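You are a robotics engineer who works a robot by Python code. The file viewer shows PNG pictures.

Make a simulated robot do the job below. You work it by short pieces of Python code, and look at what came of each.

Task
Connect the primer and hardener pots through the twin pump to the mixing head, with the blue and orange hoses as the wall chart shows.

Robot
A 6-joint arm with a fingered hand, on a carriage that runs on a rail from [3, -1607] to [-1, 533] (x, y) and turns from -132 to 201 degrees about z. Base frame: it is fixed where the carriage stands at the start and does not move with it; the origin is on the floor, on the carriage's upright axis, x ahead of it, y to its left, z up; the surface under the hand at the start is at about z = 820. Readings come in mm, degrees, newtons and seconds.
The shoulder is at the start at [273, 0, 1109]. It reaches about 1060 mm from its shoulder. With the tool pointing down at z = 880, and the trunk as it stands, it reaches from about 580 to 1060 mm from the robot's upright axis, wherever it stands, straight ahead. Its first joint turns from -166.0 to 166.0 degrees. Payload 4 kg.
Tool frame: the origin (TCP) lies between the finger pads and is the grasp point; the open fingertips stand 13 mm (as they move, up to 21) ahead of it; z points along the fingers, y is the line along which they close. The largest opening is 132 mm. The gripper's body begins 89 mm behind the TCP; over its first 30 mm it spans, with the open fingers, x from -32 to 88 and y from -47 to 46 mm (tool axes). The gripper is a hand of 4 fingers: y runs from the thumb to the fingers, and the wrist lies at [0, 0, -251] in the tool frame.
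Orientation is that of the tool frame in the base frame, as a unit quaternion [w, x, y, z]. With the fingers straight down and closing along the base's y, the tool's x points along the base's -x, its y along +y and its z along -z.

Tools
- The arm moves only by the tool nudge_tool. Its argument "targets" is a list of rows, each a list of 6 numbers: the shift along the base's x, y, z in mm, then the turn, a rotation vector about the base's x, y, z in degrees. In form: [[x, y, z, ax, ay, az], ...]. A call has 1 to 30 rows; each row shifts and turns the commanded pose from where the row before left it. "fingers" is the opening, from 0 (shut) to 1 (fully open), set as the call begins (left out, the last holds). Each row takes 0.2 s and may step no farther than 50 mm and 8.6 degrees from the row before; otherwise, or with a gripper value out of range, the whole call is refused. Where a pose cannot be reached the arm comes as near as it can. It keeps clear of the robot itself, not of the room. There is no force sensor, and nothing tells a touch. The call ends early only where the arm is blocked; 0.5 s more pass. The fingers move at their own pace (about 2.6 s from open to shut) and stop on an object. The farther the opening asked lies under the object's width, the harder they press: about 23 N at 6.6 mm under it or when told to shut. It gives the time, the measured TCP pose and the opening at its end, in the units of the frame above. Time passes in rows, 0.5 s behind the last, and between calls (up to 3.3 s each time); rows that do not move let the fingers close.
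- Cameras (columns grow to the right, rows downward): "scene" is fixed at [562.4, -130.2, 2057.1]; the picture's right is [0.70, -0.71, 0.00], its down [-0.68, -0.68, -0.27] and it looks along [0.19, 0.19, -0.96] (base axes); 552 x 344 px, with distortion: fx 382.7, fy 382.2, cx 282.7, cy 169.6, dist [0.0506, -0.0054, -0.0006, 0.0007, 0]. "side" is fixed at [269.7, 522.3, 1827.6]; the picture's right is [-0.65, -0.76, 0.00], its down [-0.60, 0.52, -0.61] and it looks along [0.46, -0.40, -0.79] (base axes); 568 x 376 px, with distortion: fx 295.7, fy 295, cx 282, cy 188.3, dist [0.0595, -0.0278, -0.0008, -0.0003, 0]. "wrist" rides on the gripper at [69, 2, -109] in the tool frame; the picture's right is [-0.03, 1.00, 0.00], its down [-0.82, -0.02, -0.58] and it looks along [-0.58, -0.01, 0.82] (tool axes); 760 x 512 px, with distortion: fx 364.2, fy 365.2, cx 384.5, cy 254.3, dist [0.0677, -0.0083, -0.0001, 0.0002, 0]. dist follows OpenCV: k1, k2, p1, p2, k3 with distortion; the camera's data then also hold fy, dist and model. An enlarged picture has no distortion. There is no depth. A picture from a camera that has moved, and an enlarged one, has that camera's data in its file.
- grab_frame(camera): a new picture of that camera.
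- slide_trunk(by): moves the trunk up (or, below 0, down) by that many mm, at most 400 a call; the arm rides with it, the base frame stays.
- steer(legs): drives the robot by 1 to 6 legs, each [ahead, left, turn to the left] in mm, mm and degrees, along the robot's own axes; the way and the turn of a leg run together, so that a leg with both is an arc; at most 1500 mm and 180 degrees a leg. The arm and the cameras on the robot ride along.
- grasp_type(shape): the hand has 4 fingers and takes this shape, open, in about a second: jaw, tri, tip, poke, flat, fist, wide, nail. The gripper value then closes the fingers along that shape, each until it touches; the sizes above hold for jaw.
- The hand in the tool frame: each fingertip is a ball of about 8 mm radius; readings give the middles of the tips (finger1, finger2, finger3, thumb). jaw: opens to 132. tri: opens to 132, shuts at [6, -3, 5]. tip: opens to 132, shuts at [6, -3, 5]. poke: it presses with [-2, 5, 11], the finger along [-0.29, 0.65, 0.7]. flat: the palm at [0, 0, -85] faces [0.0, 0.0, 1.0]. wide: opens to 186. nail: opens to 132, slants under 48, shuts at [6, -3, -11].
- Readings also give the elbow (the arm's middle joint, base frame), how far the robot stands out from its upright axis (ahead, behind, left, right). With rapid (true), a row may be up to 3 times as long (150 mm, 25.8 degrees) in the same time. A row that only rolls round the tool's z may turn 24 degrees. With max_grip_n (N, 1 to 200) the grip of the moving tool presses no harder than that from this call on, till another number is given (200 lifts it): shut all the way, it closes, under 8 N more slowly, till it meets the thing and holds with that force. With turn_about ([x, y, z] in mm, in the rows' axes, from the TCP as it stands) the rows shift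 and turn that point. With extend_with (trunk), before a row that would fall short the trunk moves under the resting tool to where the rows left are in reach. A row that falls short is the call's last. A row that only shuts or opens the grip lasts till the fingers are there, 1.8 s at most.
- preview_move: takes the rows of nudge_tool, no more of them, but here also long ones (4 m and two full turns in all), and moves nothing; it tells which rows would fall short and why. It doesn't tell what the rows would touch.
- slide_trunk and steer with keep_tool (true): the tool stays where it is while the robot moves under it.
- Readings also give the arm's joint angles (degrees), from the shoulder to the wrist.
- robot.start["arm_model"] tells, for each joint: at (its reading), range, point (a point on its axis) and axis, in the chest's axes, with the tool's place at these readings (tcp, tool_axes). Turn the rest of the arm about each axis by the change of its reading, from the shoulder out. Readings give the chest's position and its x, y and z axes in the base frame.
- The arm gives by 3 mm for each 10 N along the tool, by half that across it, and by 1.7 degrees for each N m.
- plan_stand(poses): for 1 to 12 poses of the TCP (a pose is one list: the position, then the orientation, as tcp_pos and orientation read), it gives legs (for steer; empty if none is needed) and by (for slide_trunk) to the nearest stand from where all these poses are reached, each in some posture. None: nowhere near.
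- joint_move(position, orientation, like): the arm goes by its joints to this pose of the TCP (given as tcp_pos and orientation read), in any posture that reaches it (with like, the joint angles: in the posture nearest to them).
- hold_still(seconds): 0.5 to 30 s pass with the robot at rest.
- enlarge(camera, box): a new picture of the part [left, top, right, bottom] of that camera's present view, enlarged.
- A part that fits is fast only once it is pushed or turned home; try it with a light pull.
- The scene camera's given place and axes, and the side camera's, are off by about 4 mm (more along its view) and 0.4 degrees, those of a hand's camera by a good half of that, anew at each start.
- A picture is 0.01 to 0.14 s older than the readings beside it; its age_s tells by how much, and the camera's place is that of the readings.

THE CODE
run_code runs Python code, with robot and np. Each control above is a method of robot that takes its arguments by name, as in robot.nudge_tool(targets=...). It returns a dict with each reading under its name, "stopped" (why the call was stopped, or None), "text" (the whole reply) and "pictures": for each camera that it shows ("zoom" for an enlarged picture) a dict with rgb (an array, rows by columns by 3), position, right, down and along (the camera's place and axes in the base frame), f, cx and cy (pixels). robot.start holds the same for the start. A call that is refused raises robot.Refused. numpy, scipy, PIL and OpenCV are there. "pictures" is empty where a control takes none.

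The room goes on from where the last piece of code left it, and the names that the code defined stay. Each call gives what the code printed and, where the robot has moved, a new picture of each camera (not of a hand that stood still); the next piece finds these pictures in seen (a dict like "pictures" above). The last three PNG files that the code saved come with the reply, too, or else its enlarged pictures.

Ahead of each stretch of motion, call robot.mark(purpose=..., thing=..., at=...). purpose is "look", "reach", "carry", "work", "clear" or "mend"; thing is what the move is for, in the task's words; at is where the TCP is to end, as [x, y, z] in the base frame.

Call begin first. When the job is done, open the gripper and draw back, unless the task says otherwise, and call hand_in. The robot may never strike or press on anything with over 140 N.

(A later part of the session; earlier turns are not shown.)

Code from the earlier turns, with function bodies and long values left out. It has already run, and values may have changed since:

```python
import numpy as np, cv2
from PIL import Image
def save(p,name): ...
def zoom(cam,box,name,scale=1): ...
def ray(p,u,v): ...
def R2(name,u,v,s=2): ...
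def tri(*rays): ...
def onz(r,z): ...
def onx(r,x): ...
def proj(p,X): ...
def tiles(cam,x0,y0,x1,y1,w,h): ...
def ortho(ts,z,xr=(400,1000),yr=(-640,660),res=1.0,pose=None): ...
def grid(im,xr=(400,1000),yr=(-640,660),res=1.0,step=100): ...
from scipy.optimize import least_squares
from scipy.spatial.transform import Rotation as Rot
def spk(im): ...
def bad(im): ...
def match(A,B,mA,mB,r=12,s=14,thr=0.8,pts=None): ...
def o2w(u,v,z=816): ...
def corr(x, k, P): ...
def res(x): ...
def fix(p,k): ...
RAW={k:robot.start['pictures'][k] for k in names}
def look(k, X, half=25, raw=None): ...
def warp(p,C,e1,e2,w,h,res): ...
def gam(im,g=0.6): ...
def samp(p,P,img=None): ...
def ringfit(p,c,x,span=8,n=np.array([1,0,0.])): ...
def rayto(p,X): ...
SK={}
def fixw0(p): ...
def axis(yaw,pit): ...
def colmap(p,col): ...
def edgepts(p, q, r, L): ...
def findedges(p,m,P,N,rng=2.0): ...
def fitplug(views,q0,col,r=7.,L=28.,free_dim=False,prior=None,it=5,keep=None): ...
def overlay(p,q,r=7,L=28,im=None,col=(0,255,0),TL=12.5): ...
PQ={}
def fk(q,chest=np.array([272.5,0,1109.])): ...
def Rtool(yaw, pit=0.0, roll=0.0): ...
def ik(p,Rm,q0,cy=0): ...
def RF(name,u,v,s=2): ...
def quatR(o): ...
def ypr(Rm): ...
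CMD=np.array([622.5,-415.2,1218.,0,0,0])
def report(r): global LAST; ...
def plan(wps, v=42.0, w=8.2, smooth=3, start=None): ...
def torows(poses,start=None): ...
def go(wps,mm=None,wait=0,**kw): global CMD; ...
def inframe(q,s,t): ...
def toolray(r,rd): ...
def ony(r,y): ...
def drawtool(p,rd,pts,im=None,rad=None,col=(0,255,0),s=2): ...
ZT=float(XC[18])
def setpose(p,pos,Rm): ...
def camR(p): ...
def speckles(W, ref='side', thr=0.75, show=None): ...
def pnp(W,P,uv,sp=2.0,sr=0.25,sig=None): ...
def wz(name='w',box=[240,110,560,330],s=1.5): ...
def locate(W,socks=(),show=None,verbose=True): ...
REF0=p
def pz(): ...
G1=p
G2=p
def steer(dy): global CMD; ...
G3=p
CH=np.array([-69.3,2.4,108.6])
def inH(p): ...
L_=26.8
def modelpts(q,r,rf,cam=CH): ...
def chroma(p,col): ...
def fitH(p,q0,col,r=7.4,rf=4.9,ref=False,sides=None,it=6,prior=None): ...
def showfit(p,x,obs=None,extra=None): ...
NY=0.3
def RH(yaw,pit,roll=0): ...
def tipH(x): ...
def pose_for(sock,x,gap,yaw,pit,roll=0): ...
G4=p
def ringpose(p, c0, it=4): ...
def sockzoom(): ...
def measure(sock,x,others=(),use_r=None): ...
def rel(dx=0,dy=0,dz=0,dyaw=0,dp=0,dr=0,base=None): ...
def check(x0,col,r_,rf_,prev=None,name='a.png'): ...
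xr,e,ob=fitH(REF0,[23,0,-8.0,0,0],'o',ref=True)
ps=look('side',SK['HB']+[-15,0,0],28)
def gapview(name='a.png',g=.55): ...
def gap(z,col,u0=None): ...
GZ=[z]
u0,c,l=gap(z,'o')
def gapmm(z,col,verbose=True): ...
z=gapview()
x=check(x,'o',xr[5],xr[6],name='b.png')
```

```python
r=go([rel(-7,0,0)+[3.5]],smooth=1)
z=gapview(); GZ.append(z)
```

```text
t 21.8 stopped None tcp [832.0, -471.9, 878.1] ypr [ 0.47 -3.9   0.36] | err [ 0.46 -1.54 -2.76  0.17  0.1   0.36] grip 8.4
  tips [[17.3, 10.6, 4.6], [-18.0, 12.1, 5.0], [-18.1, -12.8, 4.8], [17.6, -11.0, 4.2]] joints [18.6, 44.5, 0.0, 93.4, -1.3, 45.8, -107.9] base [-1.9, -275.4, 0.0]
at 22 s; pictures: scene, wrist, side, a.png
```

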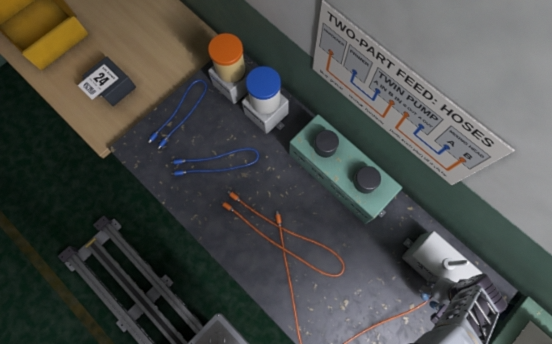

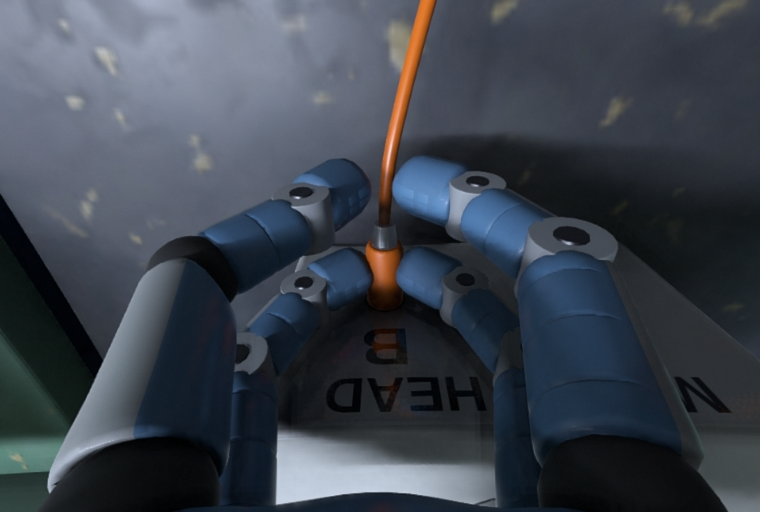

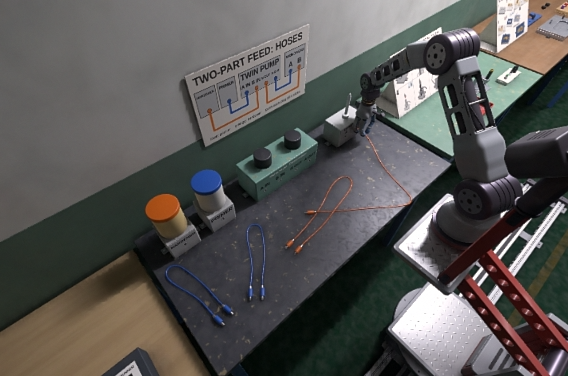

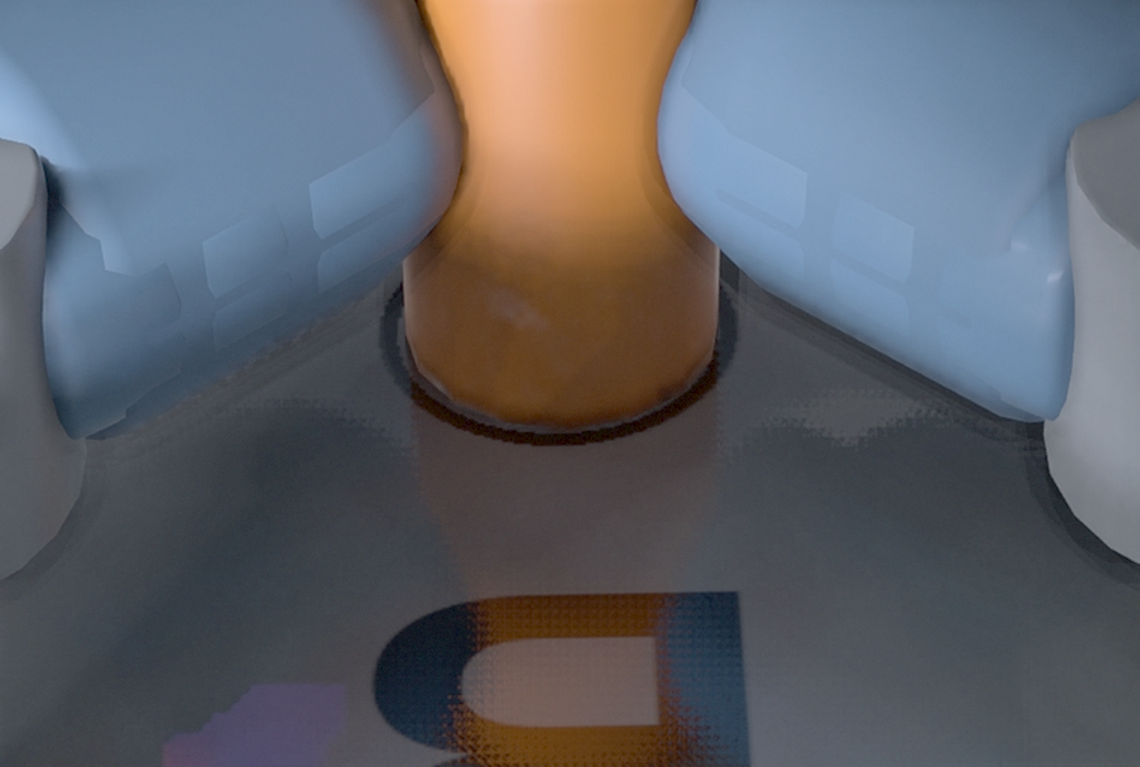

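```python
def findplug(n,q0,col,cams=('side','scene'),name='a.png'):
    vs=[look(k,np.array(q0[:3],float),32) for k in cams]
    q,e=fitplug(vs,q0,col,r=7.35,L=26.8,prior=(np.array([*q0[:2],825.6,q0[3],0]),np.array([50,50,1.5,50,3.])),it=7); PQ[n]=q; print(n,q[:5],round(e,2))
    ims=[]
    for p in vs:
        im=overlay(p,q,7.35,26.8); u,v=proj(p,q[:3])[0].astype(int); u=np.clip(u,160,im.shape[1]-160); v=np.clip(v,150,im.shape[0]-150); ims.append(cv2.resize(im[v-150:v+150,u-160:u+160],None,fx=2,fy=2,interpolation=cv2.INTER_CUBIC))
    Image.fromarray(np.hstack(ims)).save(name); return q
def topview(name='b.png',cams=('side','scene'),xr=(400,900),yr=(-640,660)):
    ims=[]
    for k in cams:
        ts=[fix(p,k) for p in (tiles('scene',105,30,530,344,160,100) if k=='scene' else tiles('side',130,90,450,376,130,86))]
        ims.append(grid(ortho(ts,ZT+3,xr,yr),xr,yr))
    Image.fromarray(np.vstack(ims)).save(name)
findplug('P2a',[685,10,826,50,0],'o'); topview()
```

```text
P2a [685.24  11.84 825.87  56.     0.48] 0.07
at 22 s; pictures: a.png, b.png
```

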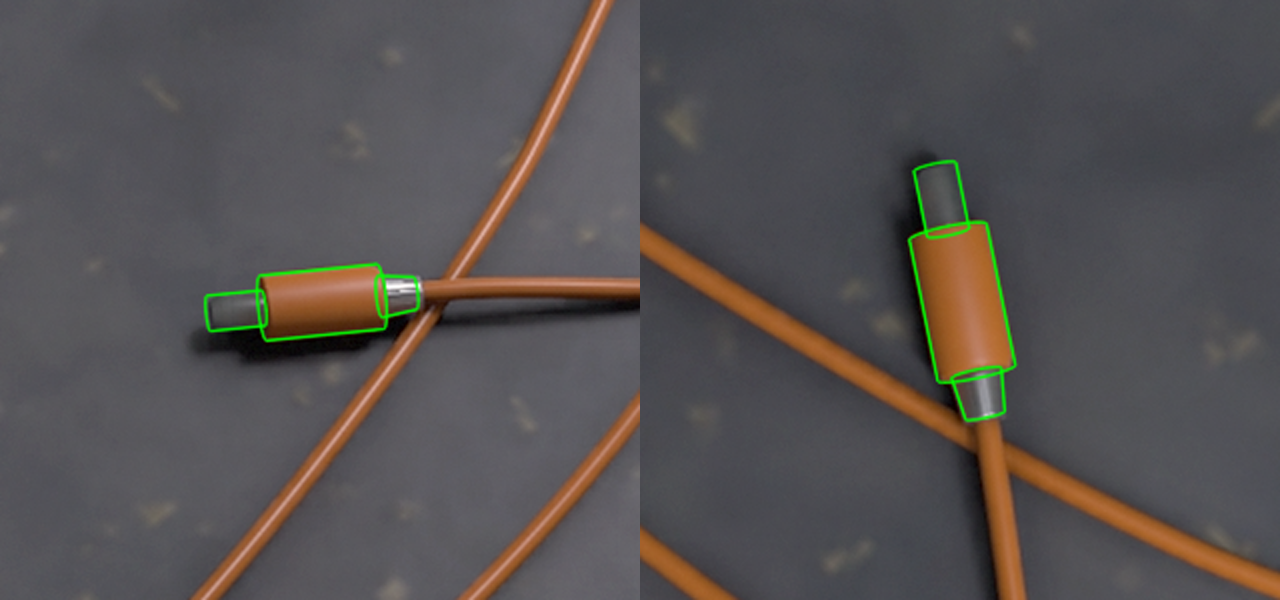

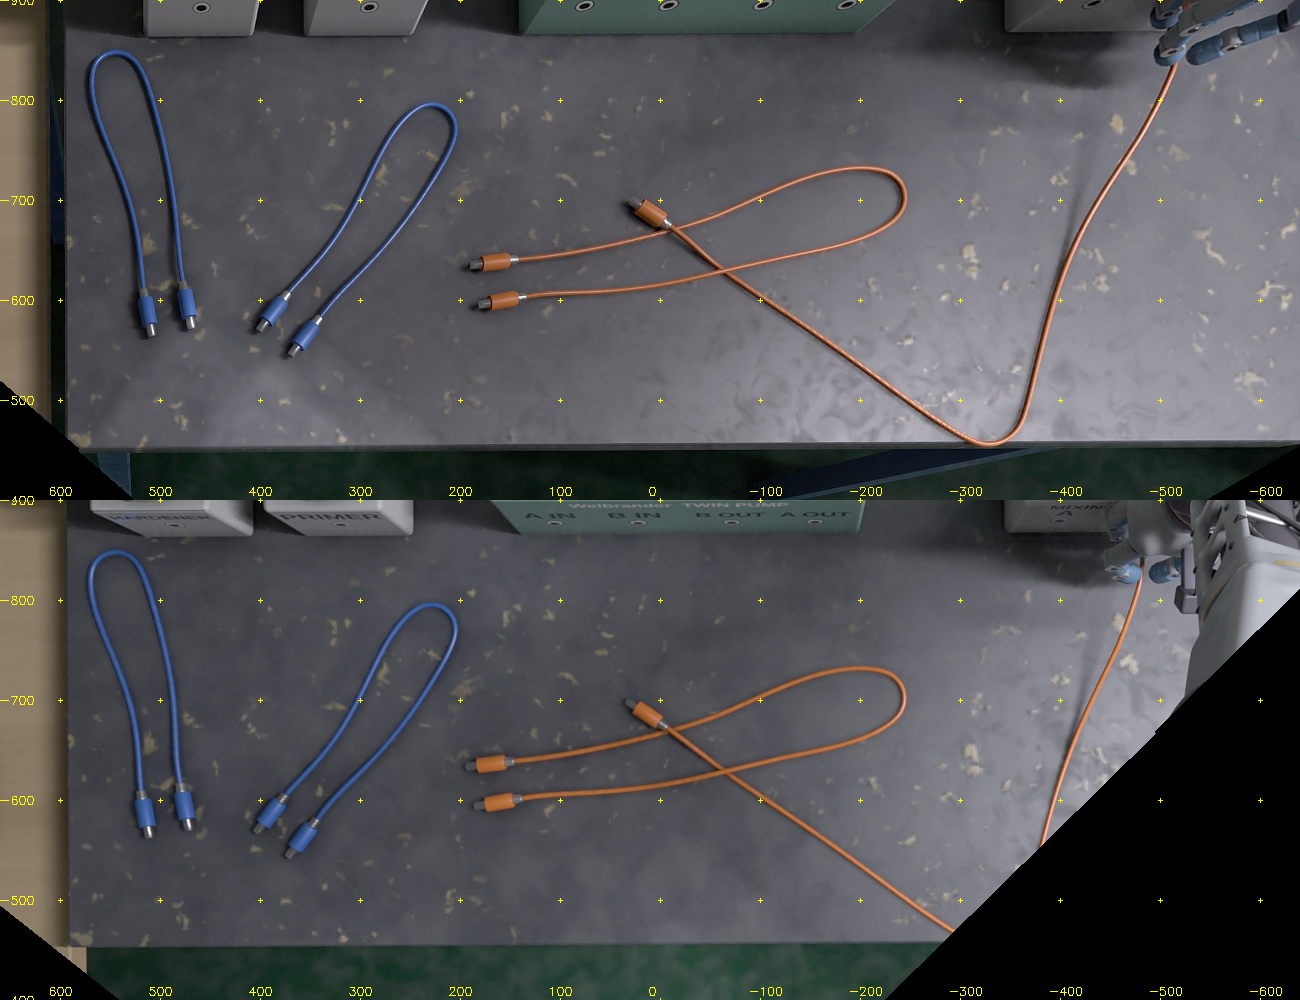

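```python
CMD[:3]+=[-0.6,0.5,-0.9]
robot.mark(purpose='clear',thing='orange hose plug in mixing head B',at=[815.,-465.,925.])
r=go([rel(0.7,0,0)],mm=22,wait=1,smooth=1)
q=PQ['P2a']; p1=inframe(q,8.5-18,0); p2=inframe(q,-6-18,0)
robot.mark(purpose='reach',thing='second plug of the orange hose',at=[float(p2[0]),float(p2[1]),834.])
r=go([rel(-8,0,30,0,2)+[18],[790,-420,935,5,0,0,35],[p1[0],p1[1]-25,900,q[3],0,0],[p1[0],p1[1],862,q[3],0,0,25],[p1[0],p1[1],842,q[3],0,0,14]])
wz('w3',[240,150,560,370]);
p=pz()
Wc=locate(robot.grab_frame(camera='wrist')['pictures']['wrist'])
```

```text
t 23.8 stopped None tcp [831.0, -468.4, 880.0] ypr [ 0.47 -3.9   0.36] | err [-0.64  1.45  0.04  0.17  0.1   0.36] grip 22.0
  tips [[17.5, 19.5, 5.0], [-17.1, 18.0, 4.5], [-17.4, -17.8, 4.8], [17.9, -18.8, 5.4]] joints [18.5, 44.5, 0.0, 93.6, -1.3, 45.7, -107.9] base [-1.9, -275.4, 0.0]
t 28.0 stopped None tcp [678.8, 5.3, 842.0] ypr [56.1   0.01  0.51] | err [-1.13  1.34  0.    0.1   0.01  0.51] grip 22.0
  tips [[17.5, 19.5, 5.0], [-17.9, 19.8, 5.4], [-18.0, -18.5, 4.9], [17.9, -18.8, 5.4]] joints [-34.6, 38.9, 0.0, 115.4, 1.0, 25.9, -112.3] base [-1.9, -275.4, 0.0]
w3 (511, 760, 3) 853.5 345.0 242.2
Traceback (most recent call last):
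  File "code32", line 10, in <module>
    Wc=locate(robot.grab_frame(camera='wrist')['pictures']['wrist'])
  File "code19", line 5, in locate
    P_,uv_=speckles(W,ref,show=show); Ps.append(P_);Us.append(uv_)
           ~~~~~~~~^^^^^^^^^^^^^^^^^
  File "code16", line 19, in speckles
    mb=bad(im); m=match(MAP[ref],im,MM[ref]|mb,mb,r=9,s=5,thr=thr)
                  ~~~~~^^^^^^^^^^^^^^^^^^^^^^^^^^^^^^^^^^^^^^^^^^^
  File "code7", line 15, in match
    pts=cv2.goodFeaturesToTrack(a,600,0.01,14,mask=(cv2.erode((~mA).astype(np.uint8),np.ones((2*r,2*r)))),blockSize=9)[:,0].astype(int)
        ~~~~~~~~~~~~~~~~~~~~~~~~~~~~~~~~~~~~~~~~~~~~~~~~~~~~~~~~~~~~~~~~~~~~~~~~~~~~~~~~~~~~~~~~~~~~~~~~~~~~~~~~~~~~~~^^^^^
TypeError: 'NoneType' object is not subscriptable
at 28 s; pictures: scene, wrist, side, w3.png
```

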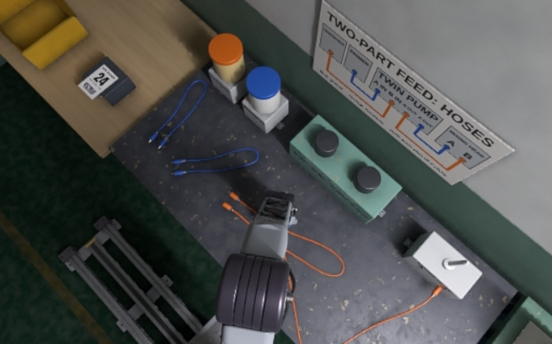

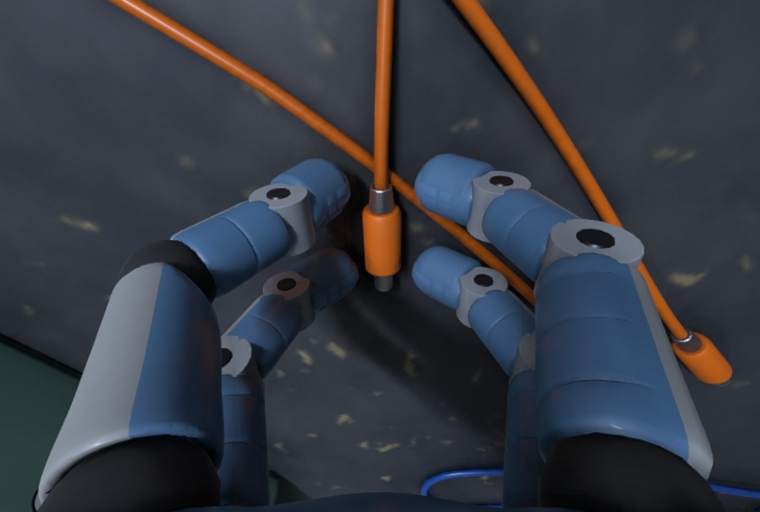

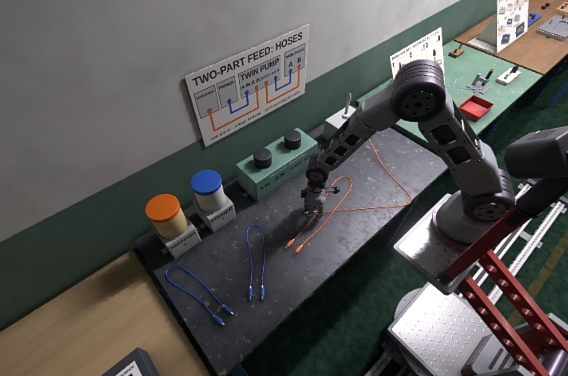

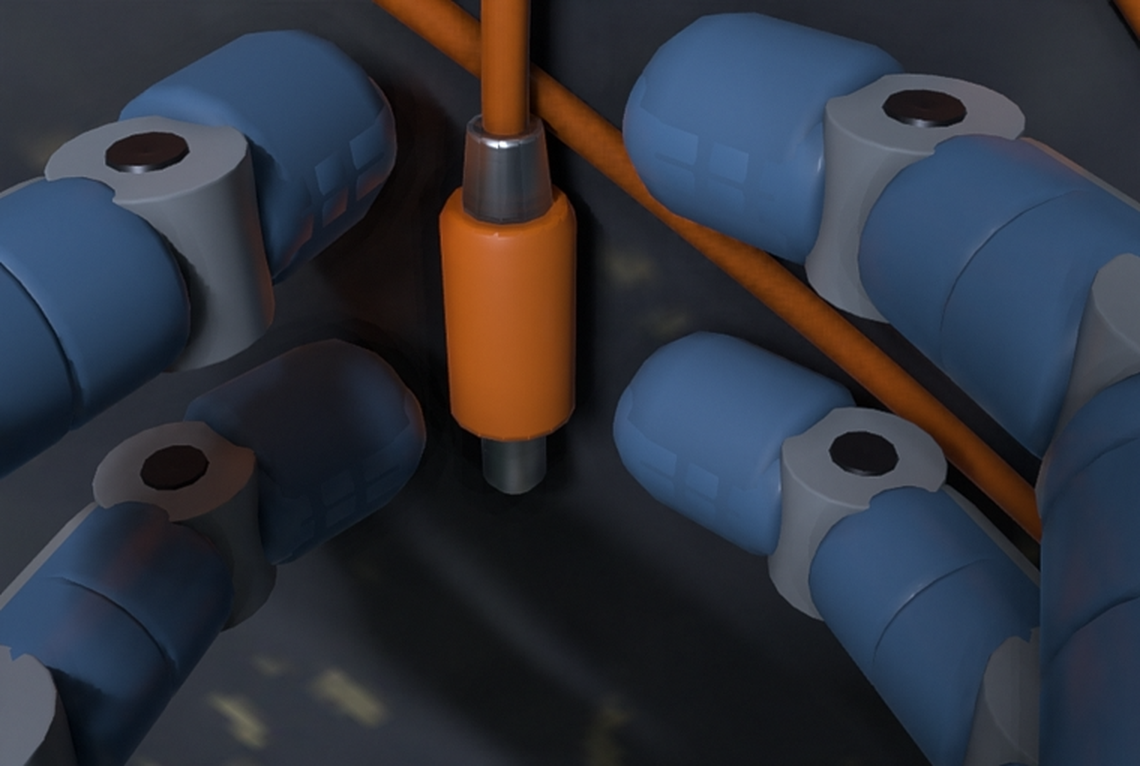

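```python
_match=match
def match(A,B,mA,mB,**k):
    try: return _match(A,B,mA,mB,**k)
    except TypeError: return np.zeros((0,4))
Wc=locate(seen['wrist'])
def plugH(col,z,x0,r_=7.48,rf_=4.72,box=[290,180,482,310]):
    p=robot.enlarge(camera='wrist',box=box)['pictures']['zoom']
    x,e,ob=fitH(p,[x0,0,z,0,0],col,r_,rf_,ref=True); print('on bench, in hand frame',x,round(e,2)); return x,p,ob
x,p,ob=plugH('o',-16,9.5)
def relH(dx=0,dy=0,z=None,dyaw=0):
    b=CMD.copy(); b[:3]+=Rot.from_euler('z',CMD[3],degrees=True).apply([dx,dy,0]); b[3]+=dyaw
    if z is not None: b[2]=z
    return list(b)
dx=x[0]-24.0; dy=x[1]-0.3; print(dx,dy)
if abs(dx+14.5)<3 and abs(dy)<2:
    r=go([relH(0,dy,833.8)+[6],relH(dx,dy,833.6)+[6]],smooth=2)
    xr2,REF,ob=plugH('o',-8,24,box=[290,215,482,345])
    wz('w3',[240,150,560,370]);
```

```text
n [15, 15, 0] dx [-1.74 -0.93 -1.51  0.12  0.07  0.24] sd [0.35 0.24 0.16 0.06 0.09 0.05] res 0.31 cam [639.96 -52.63 948.99] in tool [  69.72    0.9  -107.  ]
on bench, in hand frame [ 10.49  -0.43 -16.    -0.39   0.     7.55   4.31] 0.4
-13.512339934328736 -0.725214936201568
t 29.5 stopped None tcp [673.5, -5.8, 833.2] ypr [56.1   0.06  0.36] | err [ 0.52  1.85 -0.4   0.1   0.06  0.36] grip 22.4
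  tips [[17.5, 19.5, 5.0], [-17.9, 19.8, 5.4], [-18.0, -18.5, 4.9], [17.9, -18.8, 5.4]] joints [-34.0, 38.9, 0.0, 117.5, 1.1, 23.7, -112.9] base [-1.9, -275.4, 0.0]
on bench, in hand frame [23.02 -0.   -8.   -0.36  0.    7.24  4.43] 0.47
w3 (511, 760, 3) 853.5 345.0 242.2
at 29 s; pictures: scene, wrist, side, w3.png
```

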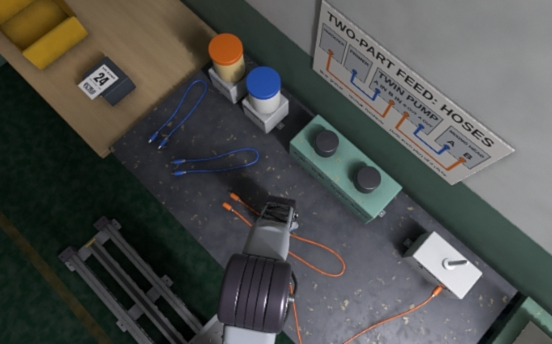

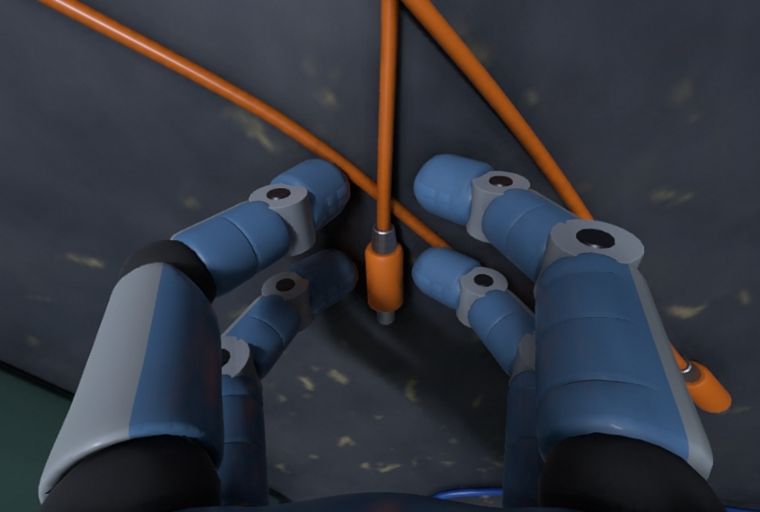

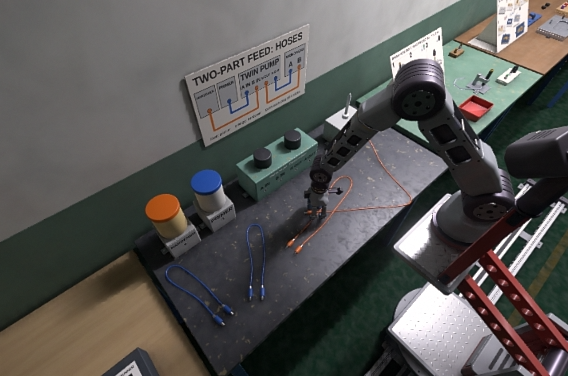

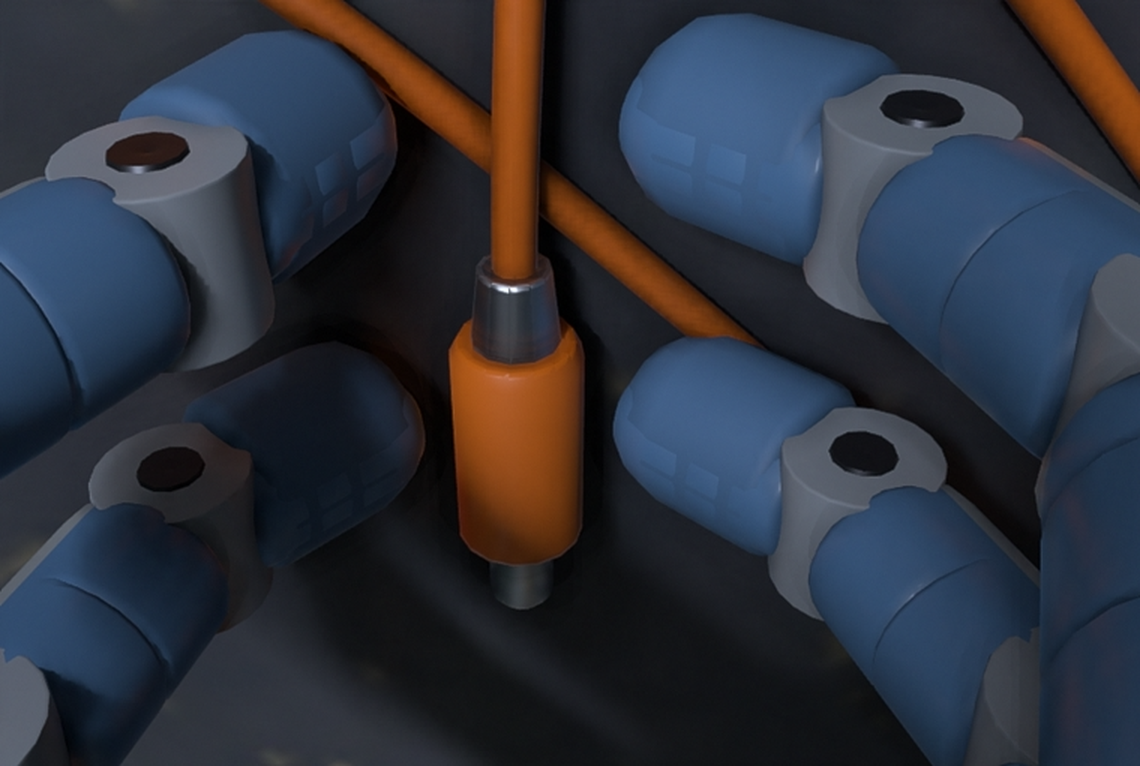

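```python
def chroma(p,col):
    f=cv2.GaussianBlur(p['rgb'].astype(np.float32),(0,0),0.8); d=(f[...,0]-f[...,2]) if col=='o' else (f[...,2]-f[...,0])
    return 100*d/(f.sum(2)+25)
ims=[]
for P_,nm in ((REF0,'ref0'),(REF,'ref')):
    x,e,ob=fitH(P_,[24,0.3,-8.0,0,0],'o',7.5,4.8,ref=True); print(nm,x,e); ims.append(showfit(P_,x,ob))
    if nm=='ref0': xr=x
    else: xr2=x
for G in (G1,G2,G3,G4):
    x,e,ob=fitH(G,xr,'o',xr[5],xr[6],sides=(-10.5,6)); print(x,round(e,2),'tip',tipH(x))
ims.append(showfit(G4,x,ob))
ims.append(cv2.cvtColor(np.clip(chroma(REF,'o')*4+60,0,255).astype(np.uint8),cv2.COLOR_GRAY2RGB)[:,230:530])
Image.fromarray(np.hstack(ims)).resize((1600,681),Image.LANCZOS).save('a.png')
```

```text
ref0 [23.69  0.76 -8.   -0.16  0.    7.69  5.05] 0.39789555281758093
ref [22.43  0.25 -8.   -0.35 -0.    7.68  5.03] 0.4475929938762381
[23.6   0.38 -7.48  0.31 -0.68  7.69  5.05] 0.41 tip [49.    0.52 -7.78]
[ 27.38  -0.02 -13.54   0.76   1.01   7.69   5.05] 0.45 tip [ 52.78   0.32 -13.09]
[ 28.38   0.09 -13.93   0.07  10.3    7.69   5.05] 0.62 tip [53.37  0.12 -9.39]
[ 28.07   0.05 -13.68   0.01  10.11   7.69   5.05] 0.64 tip [53.07  0.06 -9.22]
at 29 s; pictures: a.png
```

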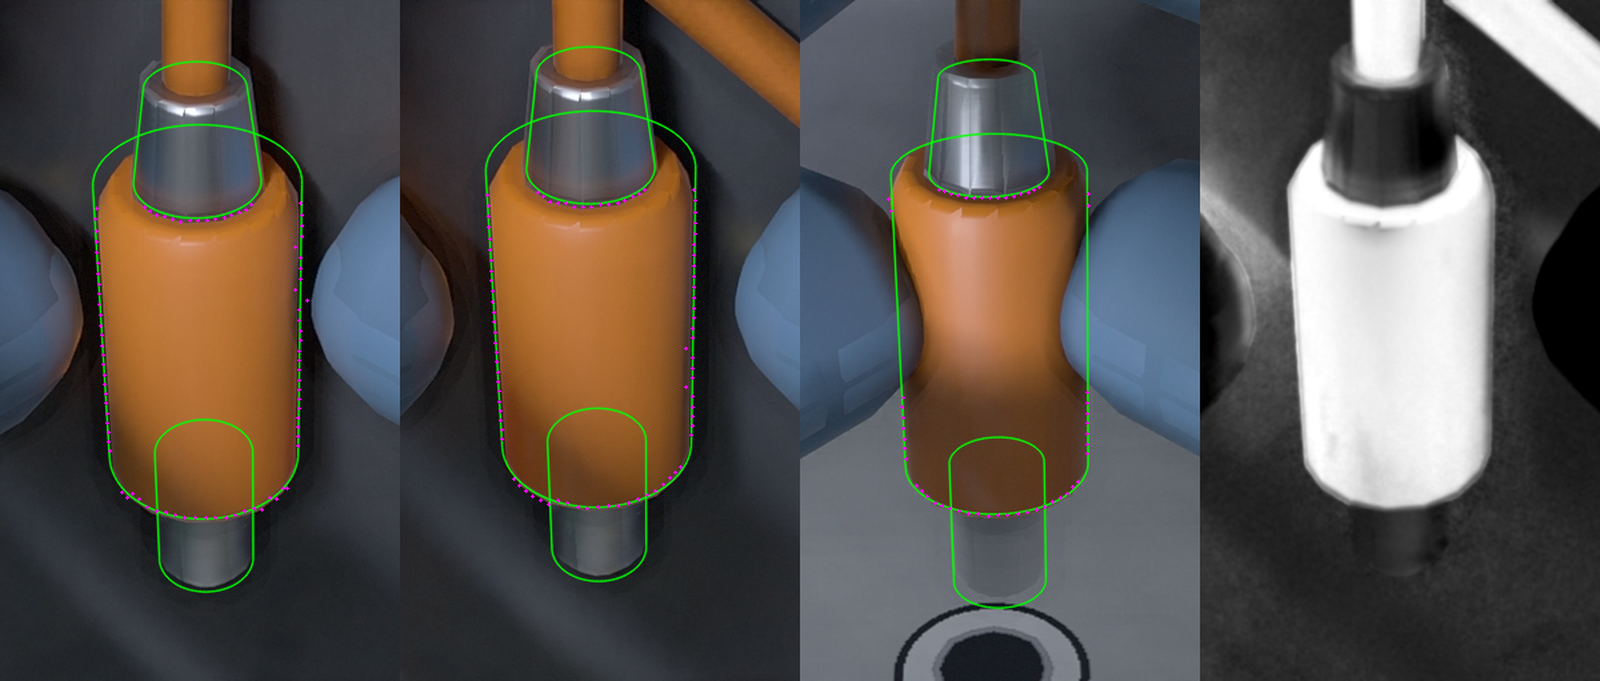

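```python
def chroma(p,col):
    f=cv2.GaussianBlur(p['rgb'].astype(np.float32),(0,0),0.8); return (f[...,0]-f[...,2]) if col=='o' else (f[...,2]-f[...,0])
def modelpts(q,r,rf,cam=CH):
    C=np.array(q[:3]); a=axis(q[3],q[4]); v=cam-C; w=v-a*(v@a); D=np.linalg.norm(w); w/=D; n=np.cross(a,w)
    ca=r/D; sa=np.sqrt(1-ca*ca); P=[];N=[];Tn=[];tag=[]
    for sg in (1,-1):
        d=w*ca+sg*n*sa
        for s in np.linspace(-11.5,12.5,25): P.append(C+a*s+r*d); N.append(d); Tn.append(a); tag.append(0)
    for t in np.radians(np.linspace(-60,60,21)):
        d=np.cos(t)*w+np.sin(t)*n; P.append(C+a*L_/2+7.45*d); N.append(a); Tn.append(np.cross(a,d)); tag.append(1)
    for t in np.radians(np.linspace(-50,50,15)):
        d=np.cos(t)*w+np.sin(t)*n; P.append(C-a*L_/2+rf*d); N.append(-a); Tn.append(np.cross(a,d)); tag.append(2)
    return np.array(P),np.array(N),np.array(Tn),np.array(tag)
def fitH(p,q0,col,r=7.45,rf=4.7,ref=False,sides=None,it=6,xfix=None):
    p=inH(p); m=chroma(p,col); x=np.r_[q0[:5],r,rf].astype(float); x0=x.copy(); xf=x0[0] if xfix is None else xfix
    for i in range(it):
        P,N,Tn,tag=modelpts(x,x[5],x[6]); uv,st=findedges(p,m,P,N,[2.5,1.5,1,0.8,0.6,0.6,0.6,0.6][i])
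        s=(P-x[:3])@axis(x[3],x[4]); ok=st>0.15*np.median(st)
        if sides is not None: ok&=(tag>0)|(s<sides[0])|(s>sides[1])
        def rs(y):
            P,N,Tn,t=modelpts(y,y[5],y[6]); a=proj(p,P); tt=proj(p,P+0.1*Tn)-a
            nn=np.stack([-tt[:,1],tt[:,0]],1); nn/=np.linalg.norm(nn,axis=1)[:,None]
            e=(((uv-a)*nn).sum(1)/np.where(t==0,1.5,1.0))[ok]
            if ref: pr=[(y[2]-x0[2])/.001,(y[4]-x0[4])/.001]
            else: pr=[(y[0]-xf)/.001,(y[6]-x0[6])/.001]
            return np.r_[e,pr]
        S=least_squares(rs,x,loss='soft_l1'); x=S.x
    return x,np.median(np.abs(S.fun)),(uv[ok],tag[ok])
xr,e,ob=fitH(REF0,[24,0.3,-8.0,0,0],'o',ref=True); print('ref0',xr)
for G in (G1,G2,G3,G4):
    x,e,ob=fitH(G,xr,'o',xr[5],xr[6],sides=(-10.5,6)); print(x,round(e,2),'tip',tipH(x))
xr2,e,ob=fitH(REF,[23,0.3,-7.5,0,0],'o',ref=True); print('ref',xr2)
r=go([],mm=7,wait=1)
x=check(xr2,'o',xr2[5],xr2[6]); wz('w3',[240,150,560,370]);
# knobs on the pump
print('knobs',tri(RF('s_pump',377,202),ray(fix(RAW['scene'],'scene'),326.5,140.5)), onz(ray(fix(RAW['scene'],'scene'),368,177),985))
```

```text
ref0 [24.11  0.72 -8.   -0.17  0.    7.45  4.67]
[24.11  0.38 -7.53  0.11 -0.48  7.55  4.67] 0.33 tip [49.51  0.43 -7.74]
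[24.11  0.1  -9.33  0.62 -1.16  7.47  4.67] 0.27 tip [49.51  0.38 -9.84]
[24.11  0.16 -8.62  0.34  4.51  7.48  4.67] 0.22 tip [49.43  0.31 -6.63]
[24.11  0.13 -8.73  0.14  4.39  7.46  4.67] 0.28 tip [49.44  0.19 -6.79]
ref [22.31  0.05 -7.5  -0.54 -0.    7.24  4.88]
t 30.2 stopped None tcp [673.2, -5.9, 833.5] ypr [56.1   0.01  0.51] | err [ 0.22  1.75 -0.1   0.1   0.01  0.51] grip 11.6
  tips [[17.6, 12.2, 4.5], [-18.9, 14.5, 6.9], [-17.9, -15.1, 4.9], [18.2, -13.2, 6.0]] joints [-34.0, 38.9, 0.0, 117.5, 1.1, 23.7, -113.0] base [-2.0, -275.4, 0.0]
plug in hand [22.31 -0.31 -7.72 -2.05 -0.16] 0.36 tip [47.69 -1.22 -7.79]
w3 (511, 760, 3) 853.5 345.0 242.2
knobs (array([929.49,  52.59, 999.87]), [0.3, 0.3]) [ 935.93 -105.56  985.  ]
at 30 s; pictures: scene, wrist, side, a.png, w3.png
```

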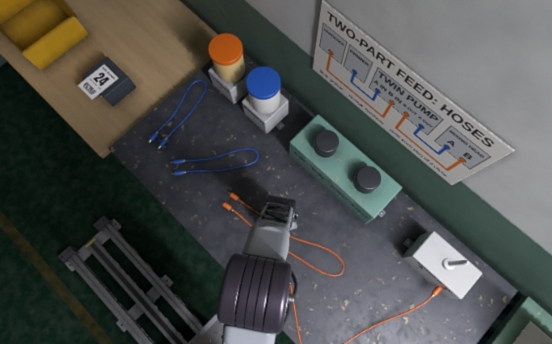

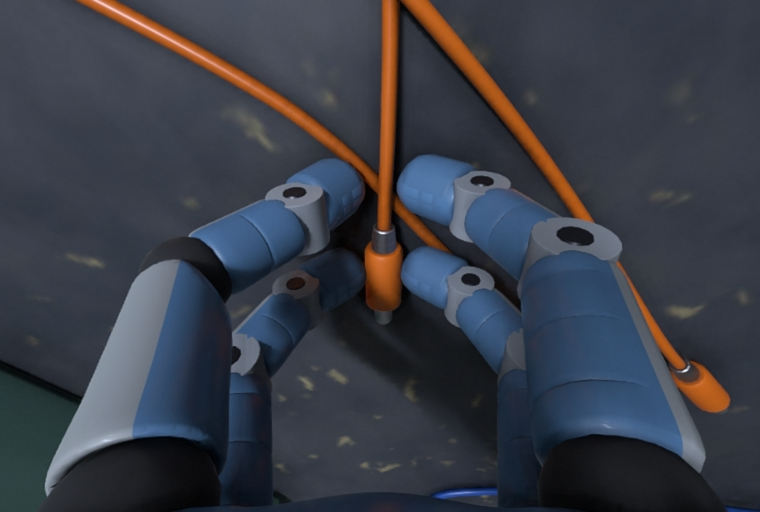

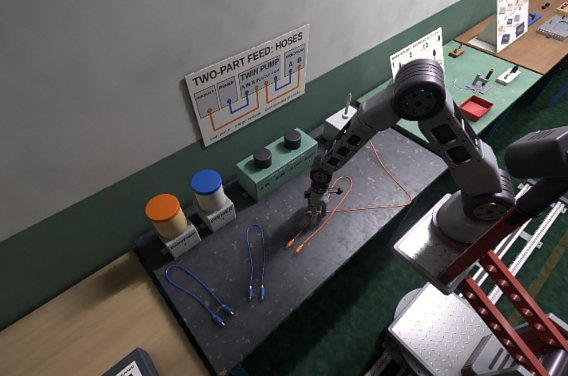

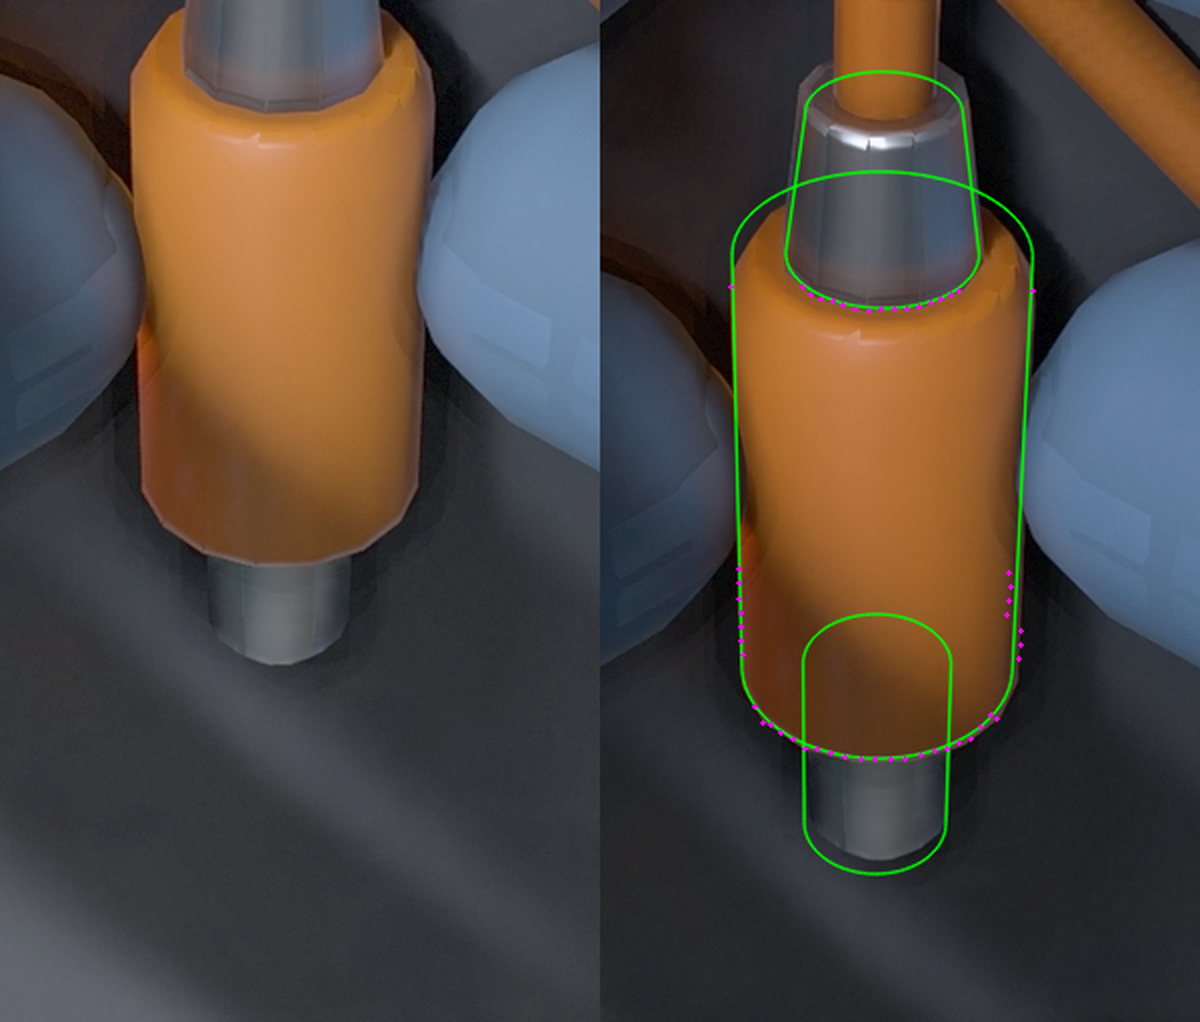

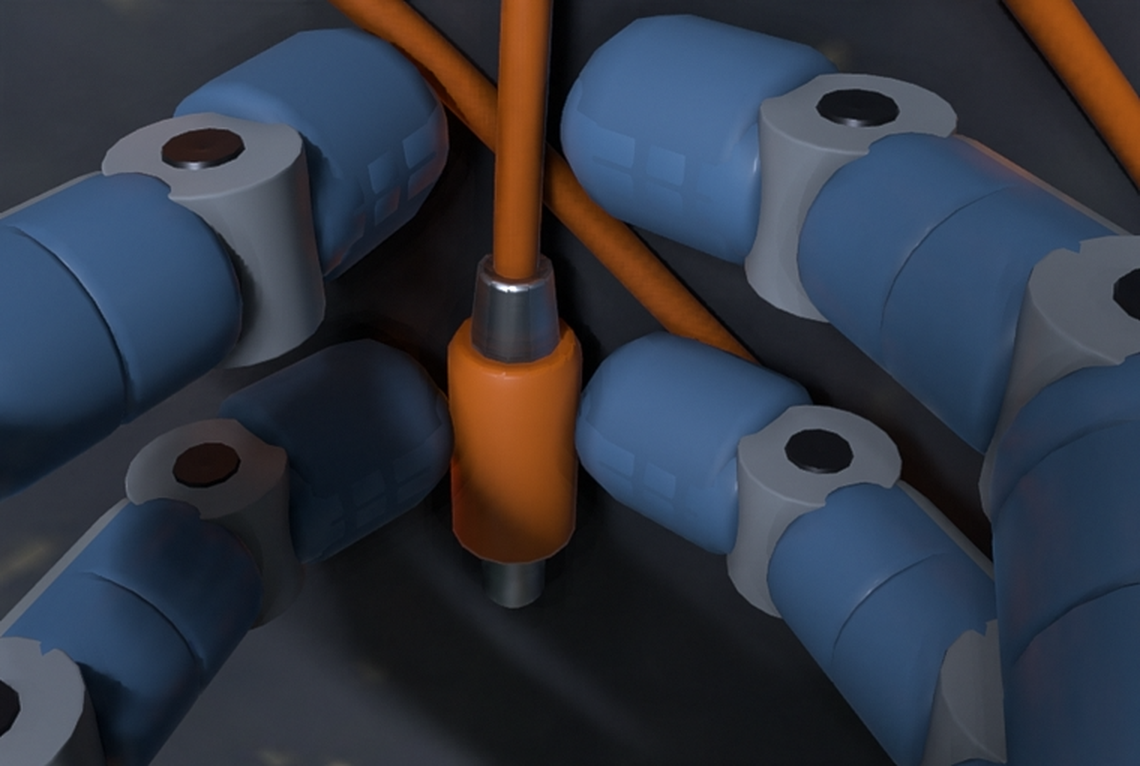

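```python
r=robot.hold_still(seconds=0.6); report(r)
x=check(xr2,'o',xr2[5],xr2[6]); wz('w3',[240,150,560,370]);
```

```text
t 30.8 stopped None tcp [672.2, -6.6, 834.3] ypr [56.1   0.01  0.51] | err [-0.78  1.05  0.7   0.1   0.01  0.51] grip 10.5
  tips [[17.8, 8.0, 3.0], [-18.3, 12.5, 5.6], [-18.7, -13.6, 4.2], [17.5, -8.5, 3.2]] joints [-34.0, 39.0, 0.0, 117.5, 1.2, 23.7, -113.0] base [-1.9, -275.4, 0.0]
plug in hand [22.31 -0.48 -6.68 -0.42 -0.5 ] 0.35 tip [47.7  -0.67 -6.9 ]
w3 (511, 760, 3) 853.5 345.0 242.2
at 31 s; pictures: scene, wrist, side, a.png, w3.png
```

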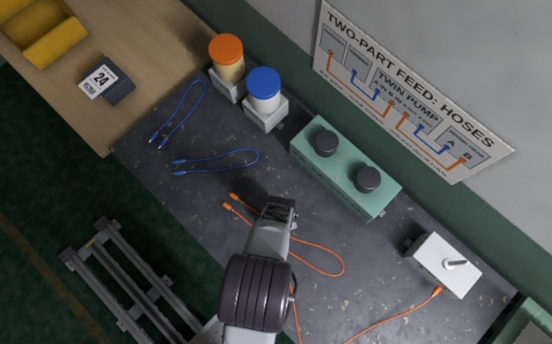

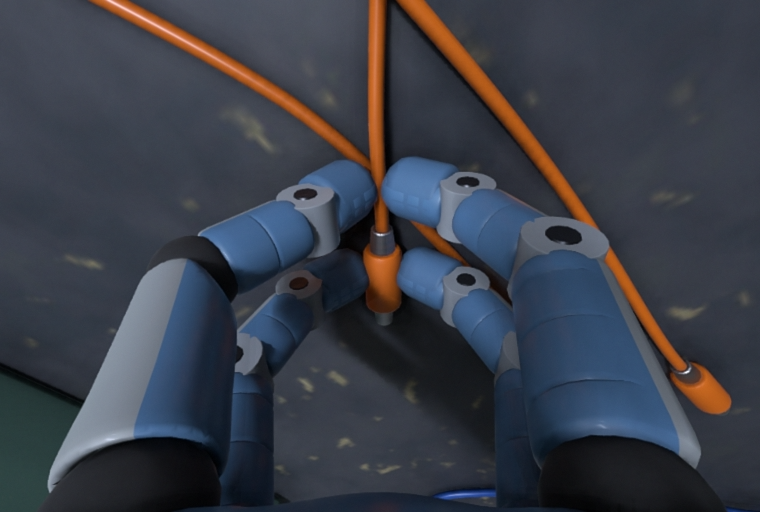

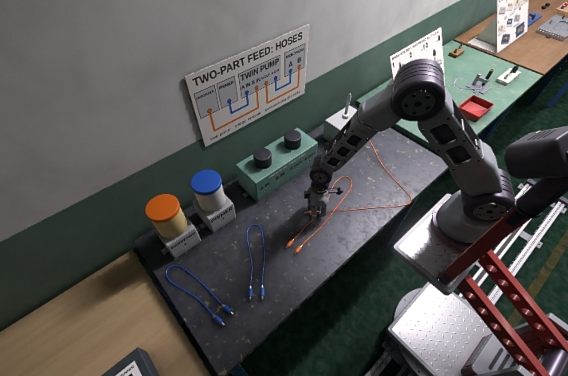

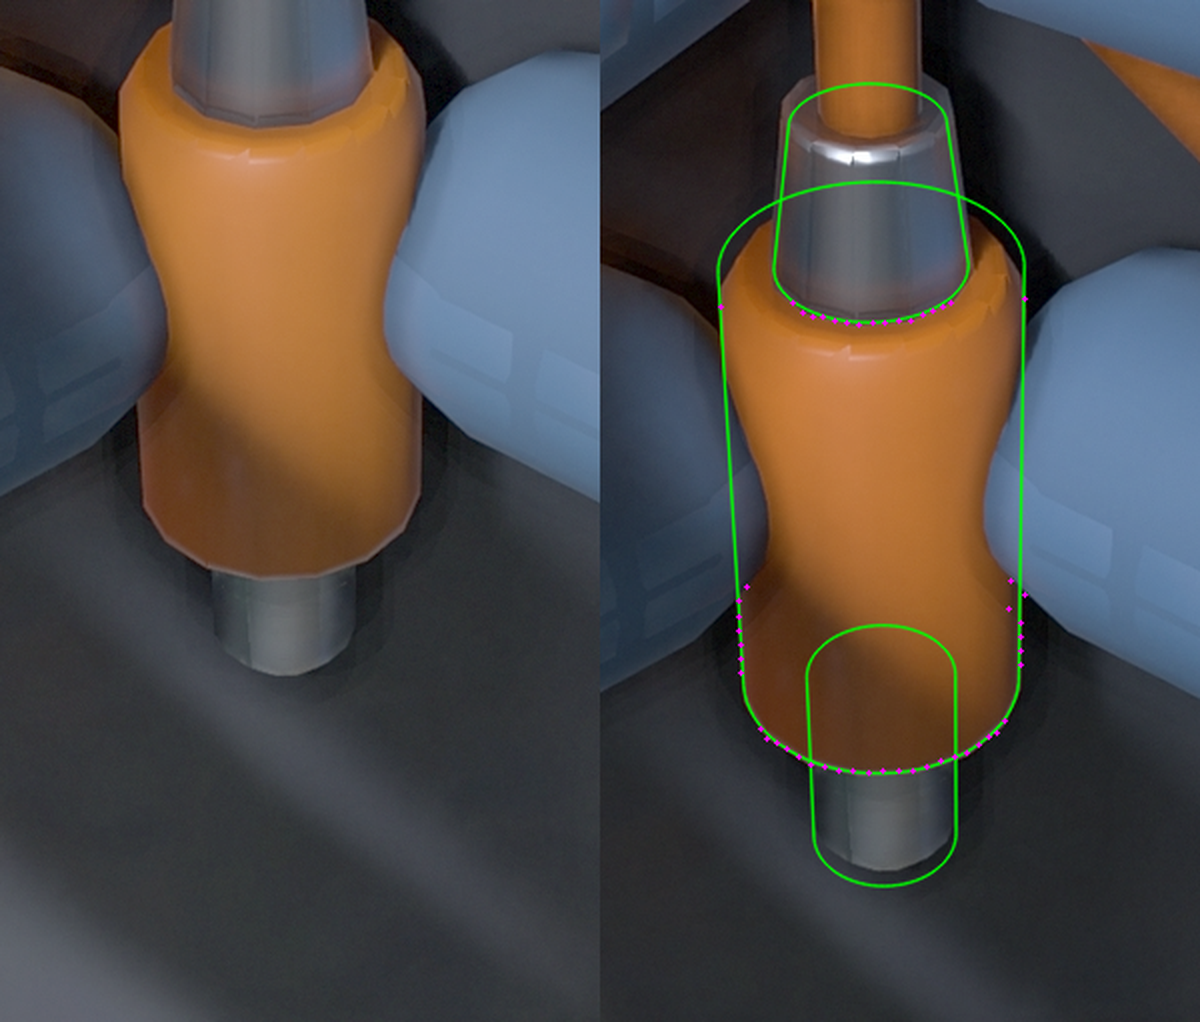

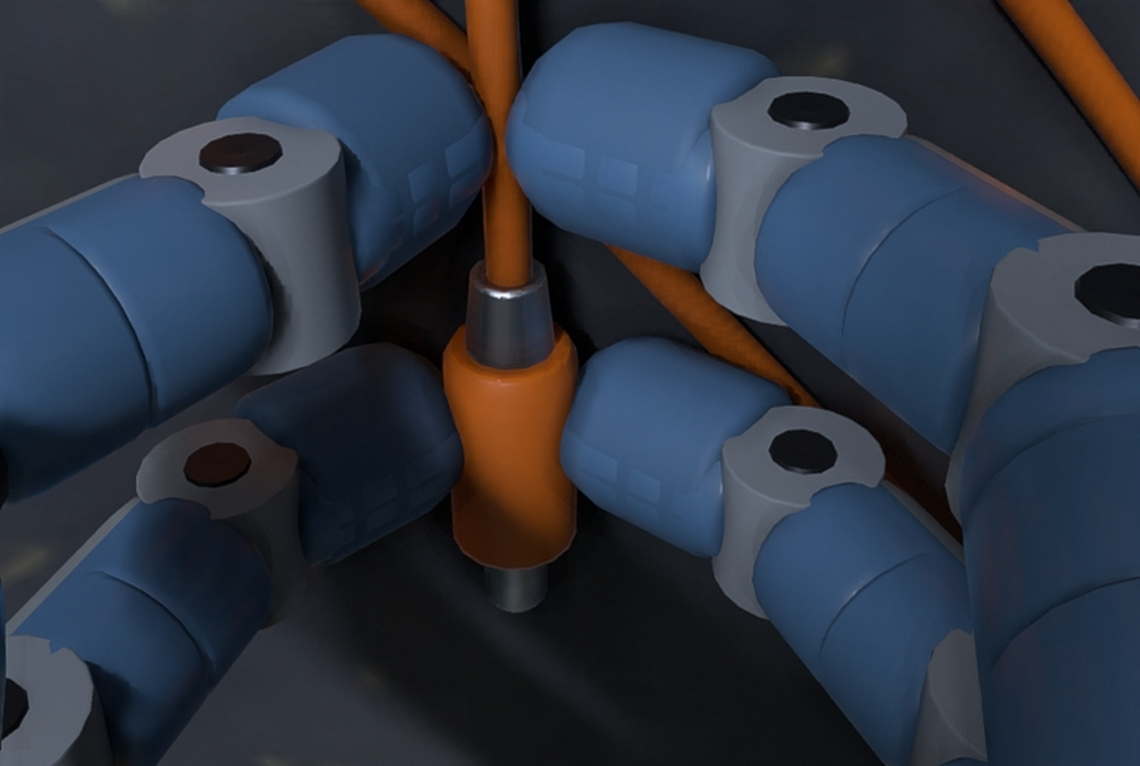

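```python
def check(x0,col,ref,name='a.png'):
    p=pz(); x,e,ob=fitH(p,x0,col,ref[5],ref[6],sides=(-10.5,7),xfix=ref[0]); print('plug in hand',x[:6],round(e,2),'tip',tipH(x))
    z=robot.enlarge(camera='wrist',box=[290,240,482,370])['pictures']['zoom']
    Image.fromarray(np.hstack([gam(z['rgb'],.6)[:,230:530],showfit(p,x,ob)])).resize((1200,1022),Image.LANCZOS).save(name); return x
xg=x.copy(); xg[2]-=1.2; xg[4]=1.5
b=pose_for('BOUT',xg,11,NY,-1); a=pose_for('BOUT',xg,45,NY+2,-1); b[1]-=0.7; a[1]-=0.7; print(np.array(b))
robot.mark(purpose='carry',thing='orange hose plug to pump B OUT',at=[831.,-74.,877.])
r=go([relH(0,0,854)+[12],[725,-50,880,22,0,0,28],a+[25],b+[14]])
x=check(xg,'o',xr2); d,zc=measure('BOUT',x,use_r=8.188)
```

```text
[807.8  -74.14 876.71   0.3   -1.     0.  ]
t 33.9 stopped None tcp [807.7, -74.5, 877.1] ypr [ 0.46 -1.15  0.12] | err [-0.1  -0.36  0.39  0.16 -0.15  0.12] grip 6.7
  tips [[18.2, 8.1, 4.1], [-17.9, 12.6, 5.7], [-18.0, -13.6, 6.5], [17.9, -9.9, 5.0]] joints [-20.6, 41.9, 0.0, 100.1, 0.9, 39.0, -70.4] base [-1.9, -275.4, 0.0]
plug in hand [22.31 -0.42 -8.42 -0.08 -2.35  7.41] 0.27 tip [47.68 -0.45 -9.46]
n [9, 9, 3, 1] dx [-2.22  0.86 -0.15  0.04 -0.07  0.25] sd [0.64 0.23 0.32 0.07 0.22 0.05] res 1.35 ring r 8.137 72 [0.   0.01 0.07]
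map  tcp [806.47 -72.97 874.92] tip-socket [-12.35   0.95  -3.98] plug yaw 0.2 pitch -3.2
ring tcp [805.67 -72.96 875.64] tip-socket [-13.15   0.96  -3.26] plug yaw 0.2 pitch -3.2
at 34 s; pictures: scene, wrist, side, a.png
```

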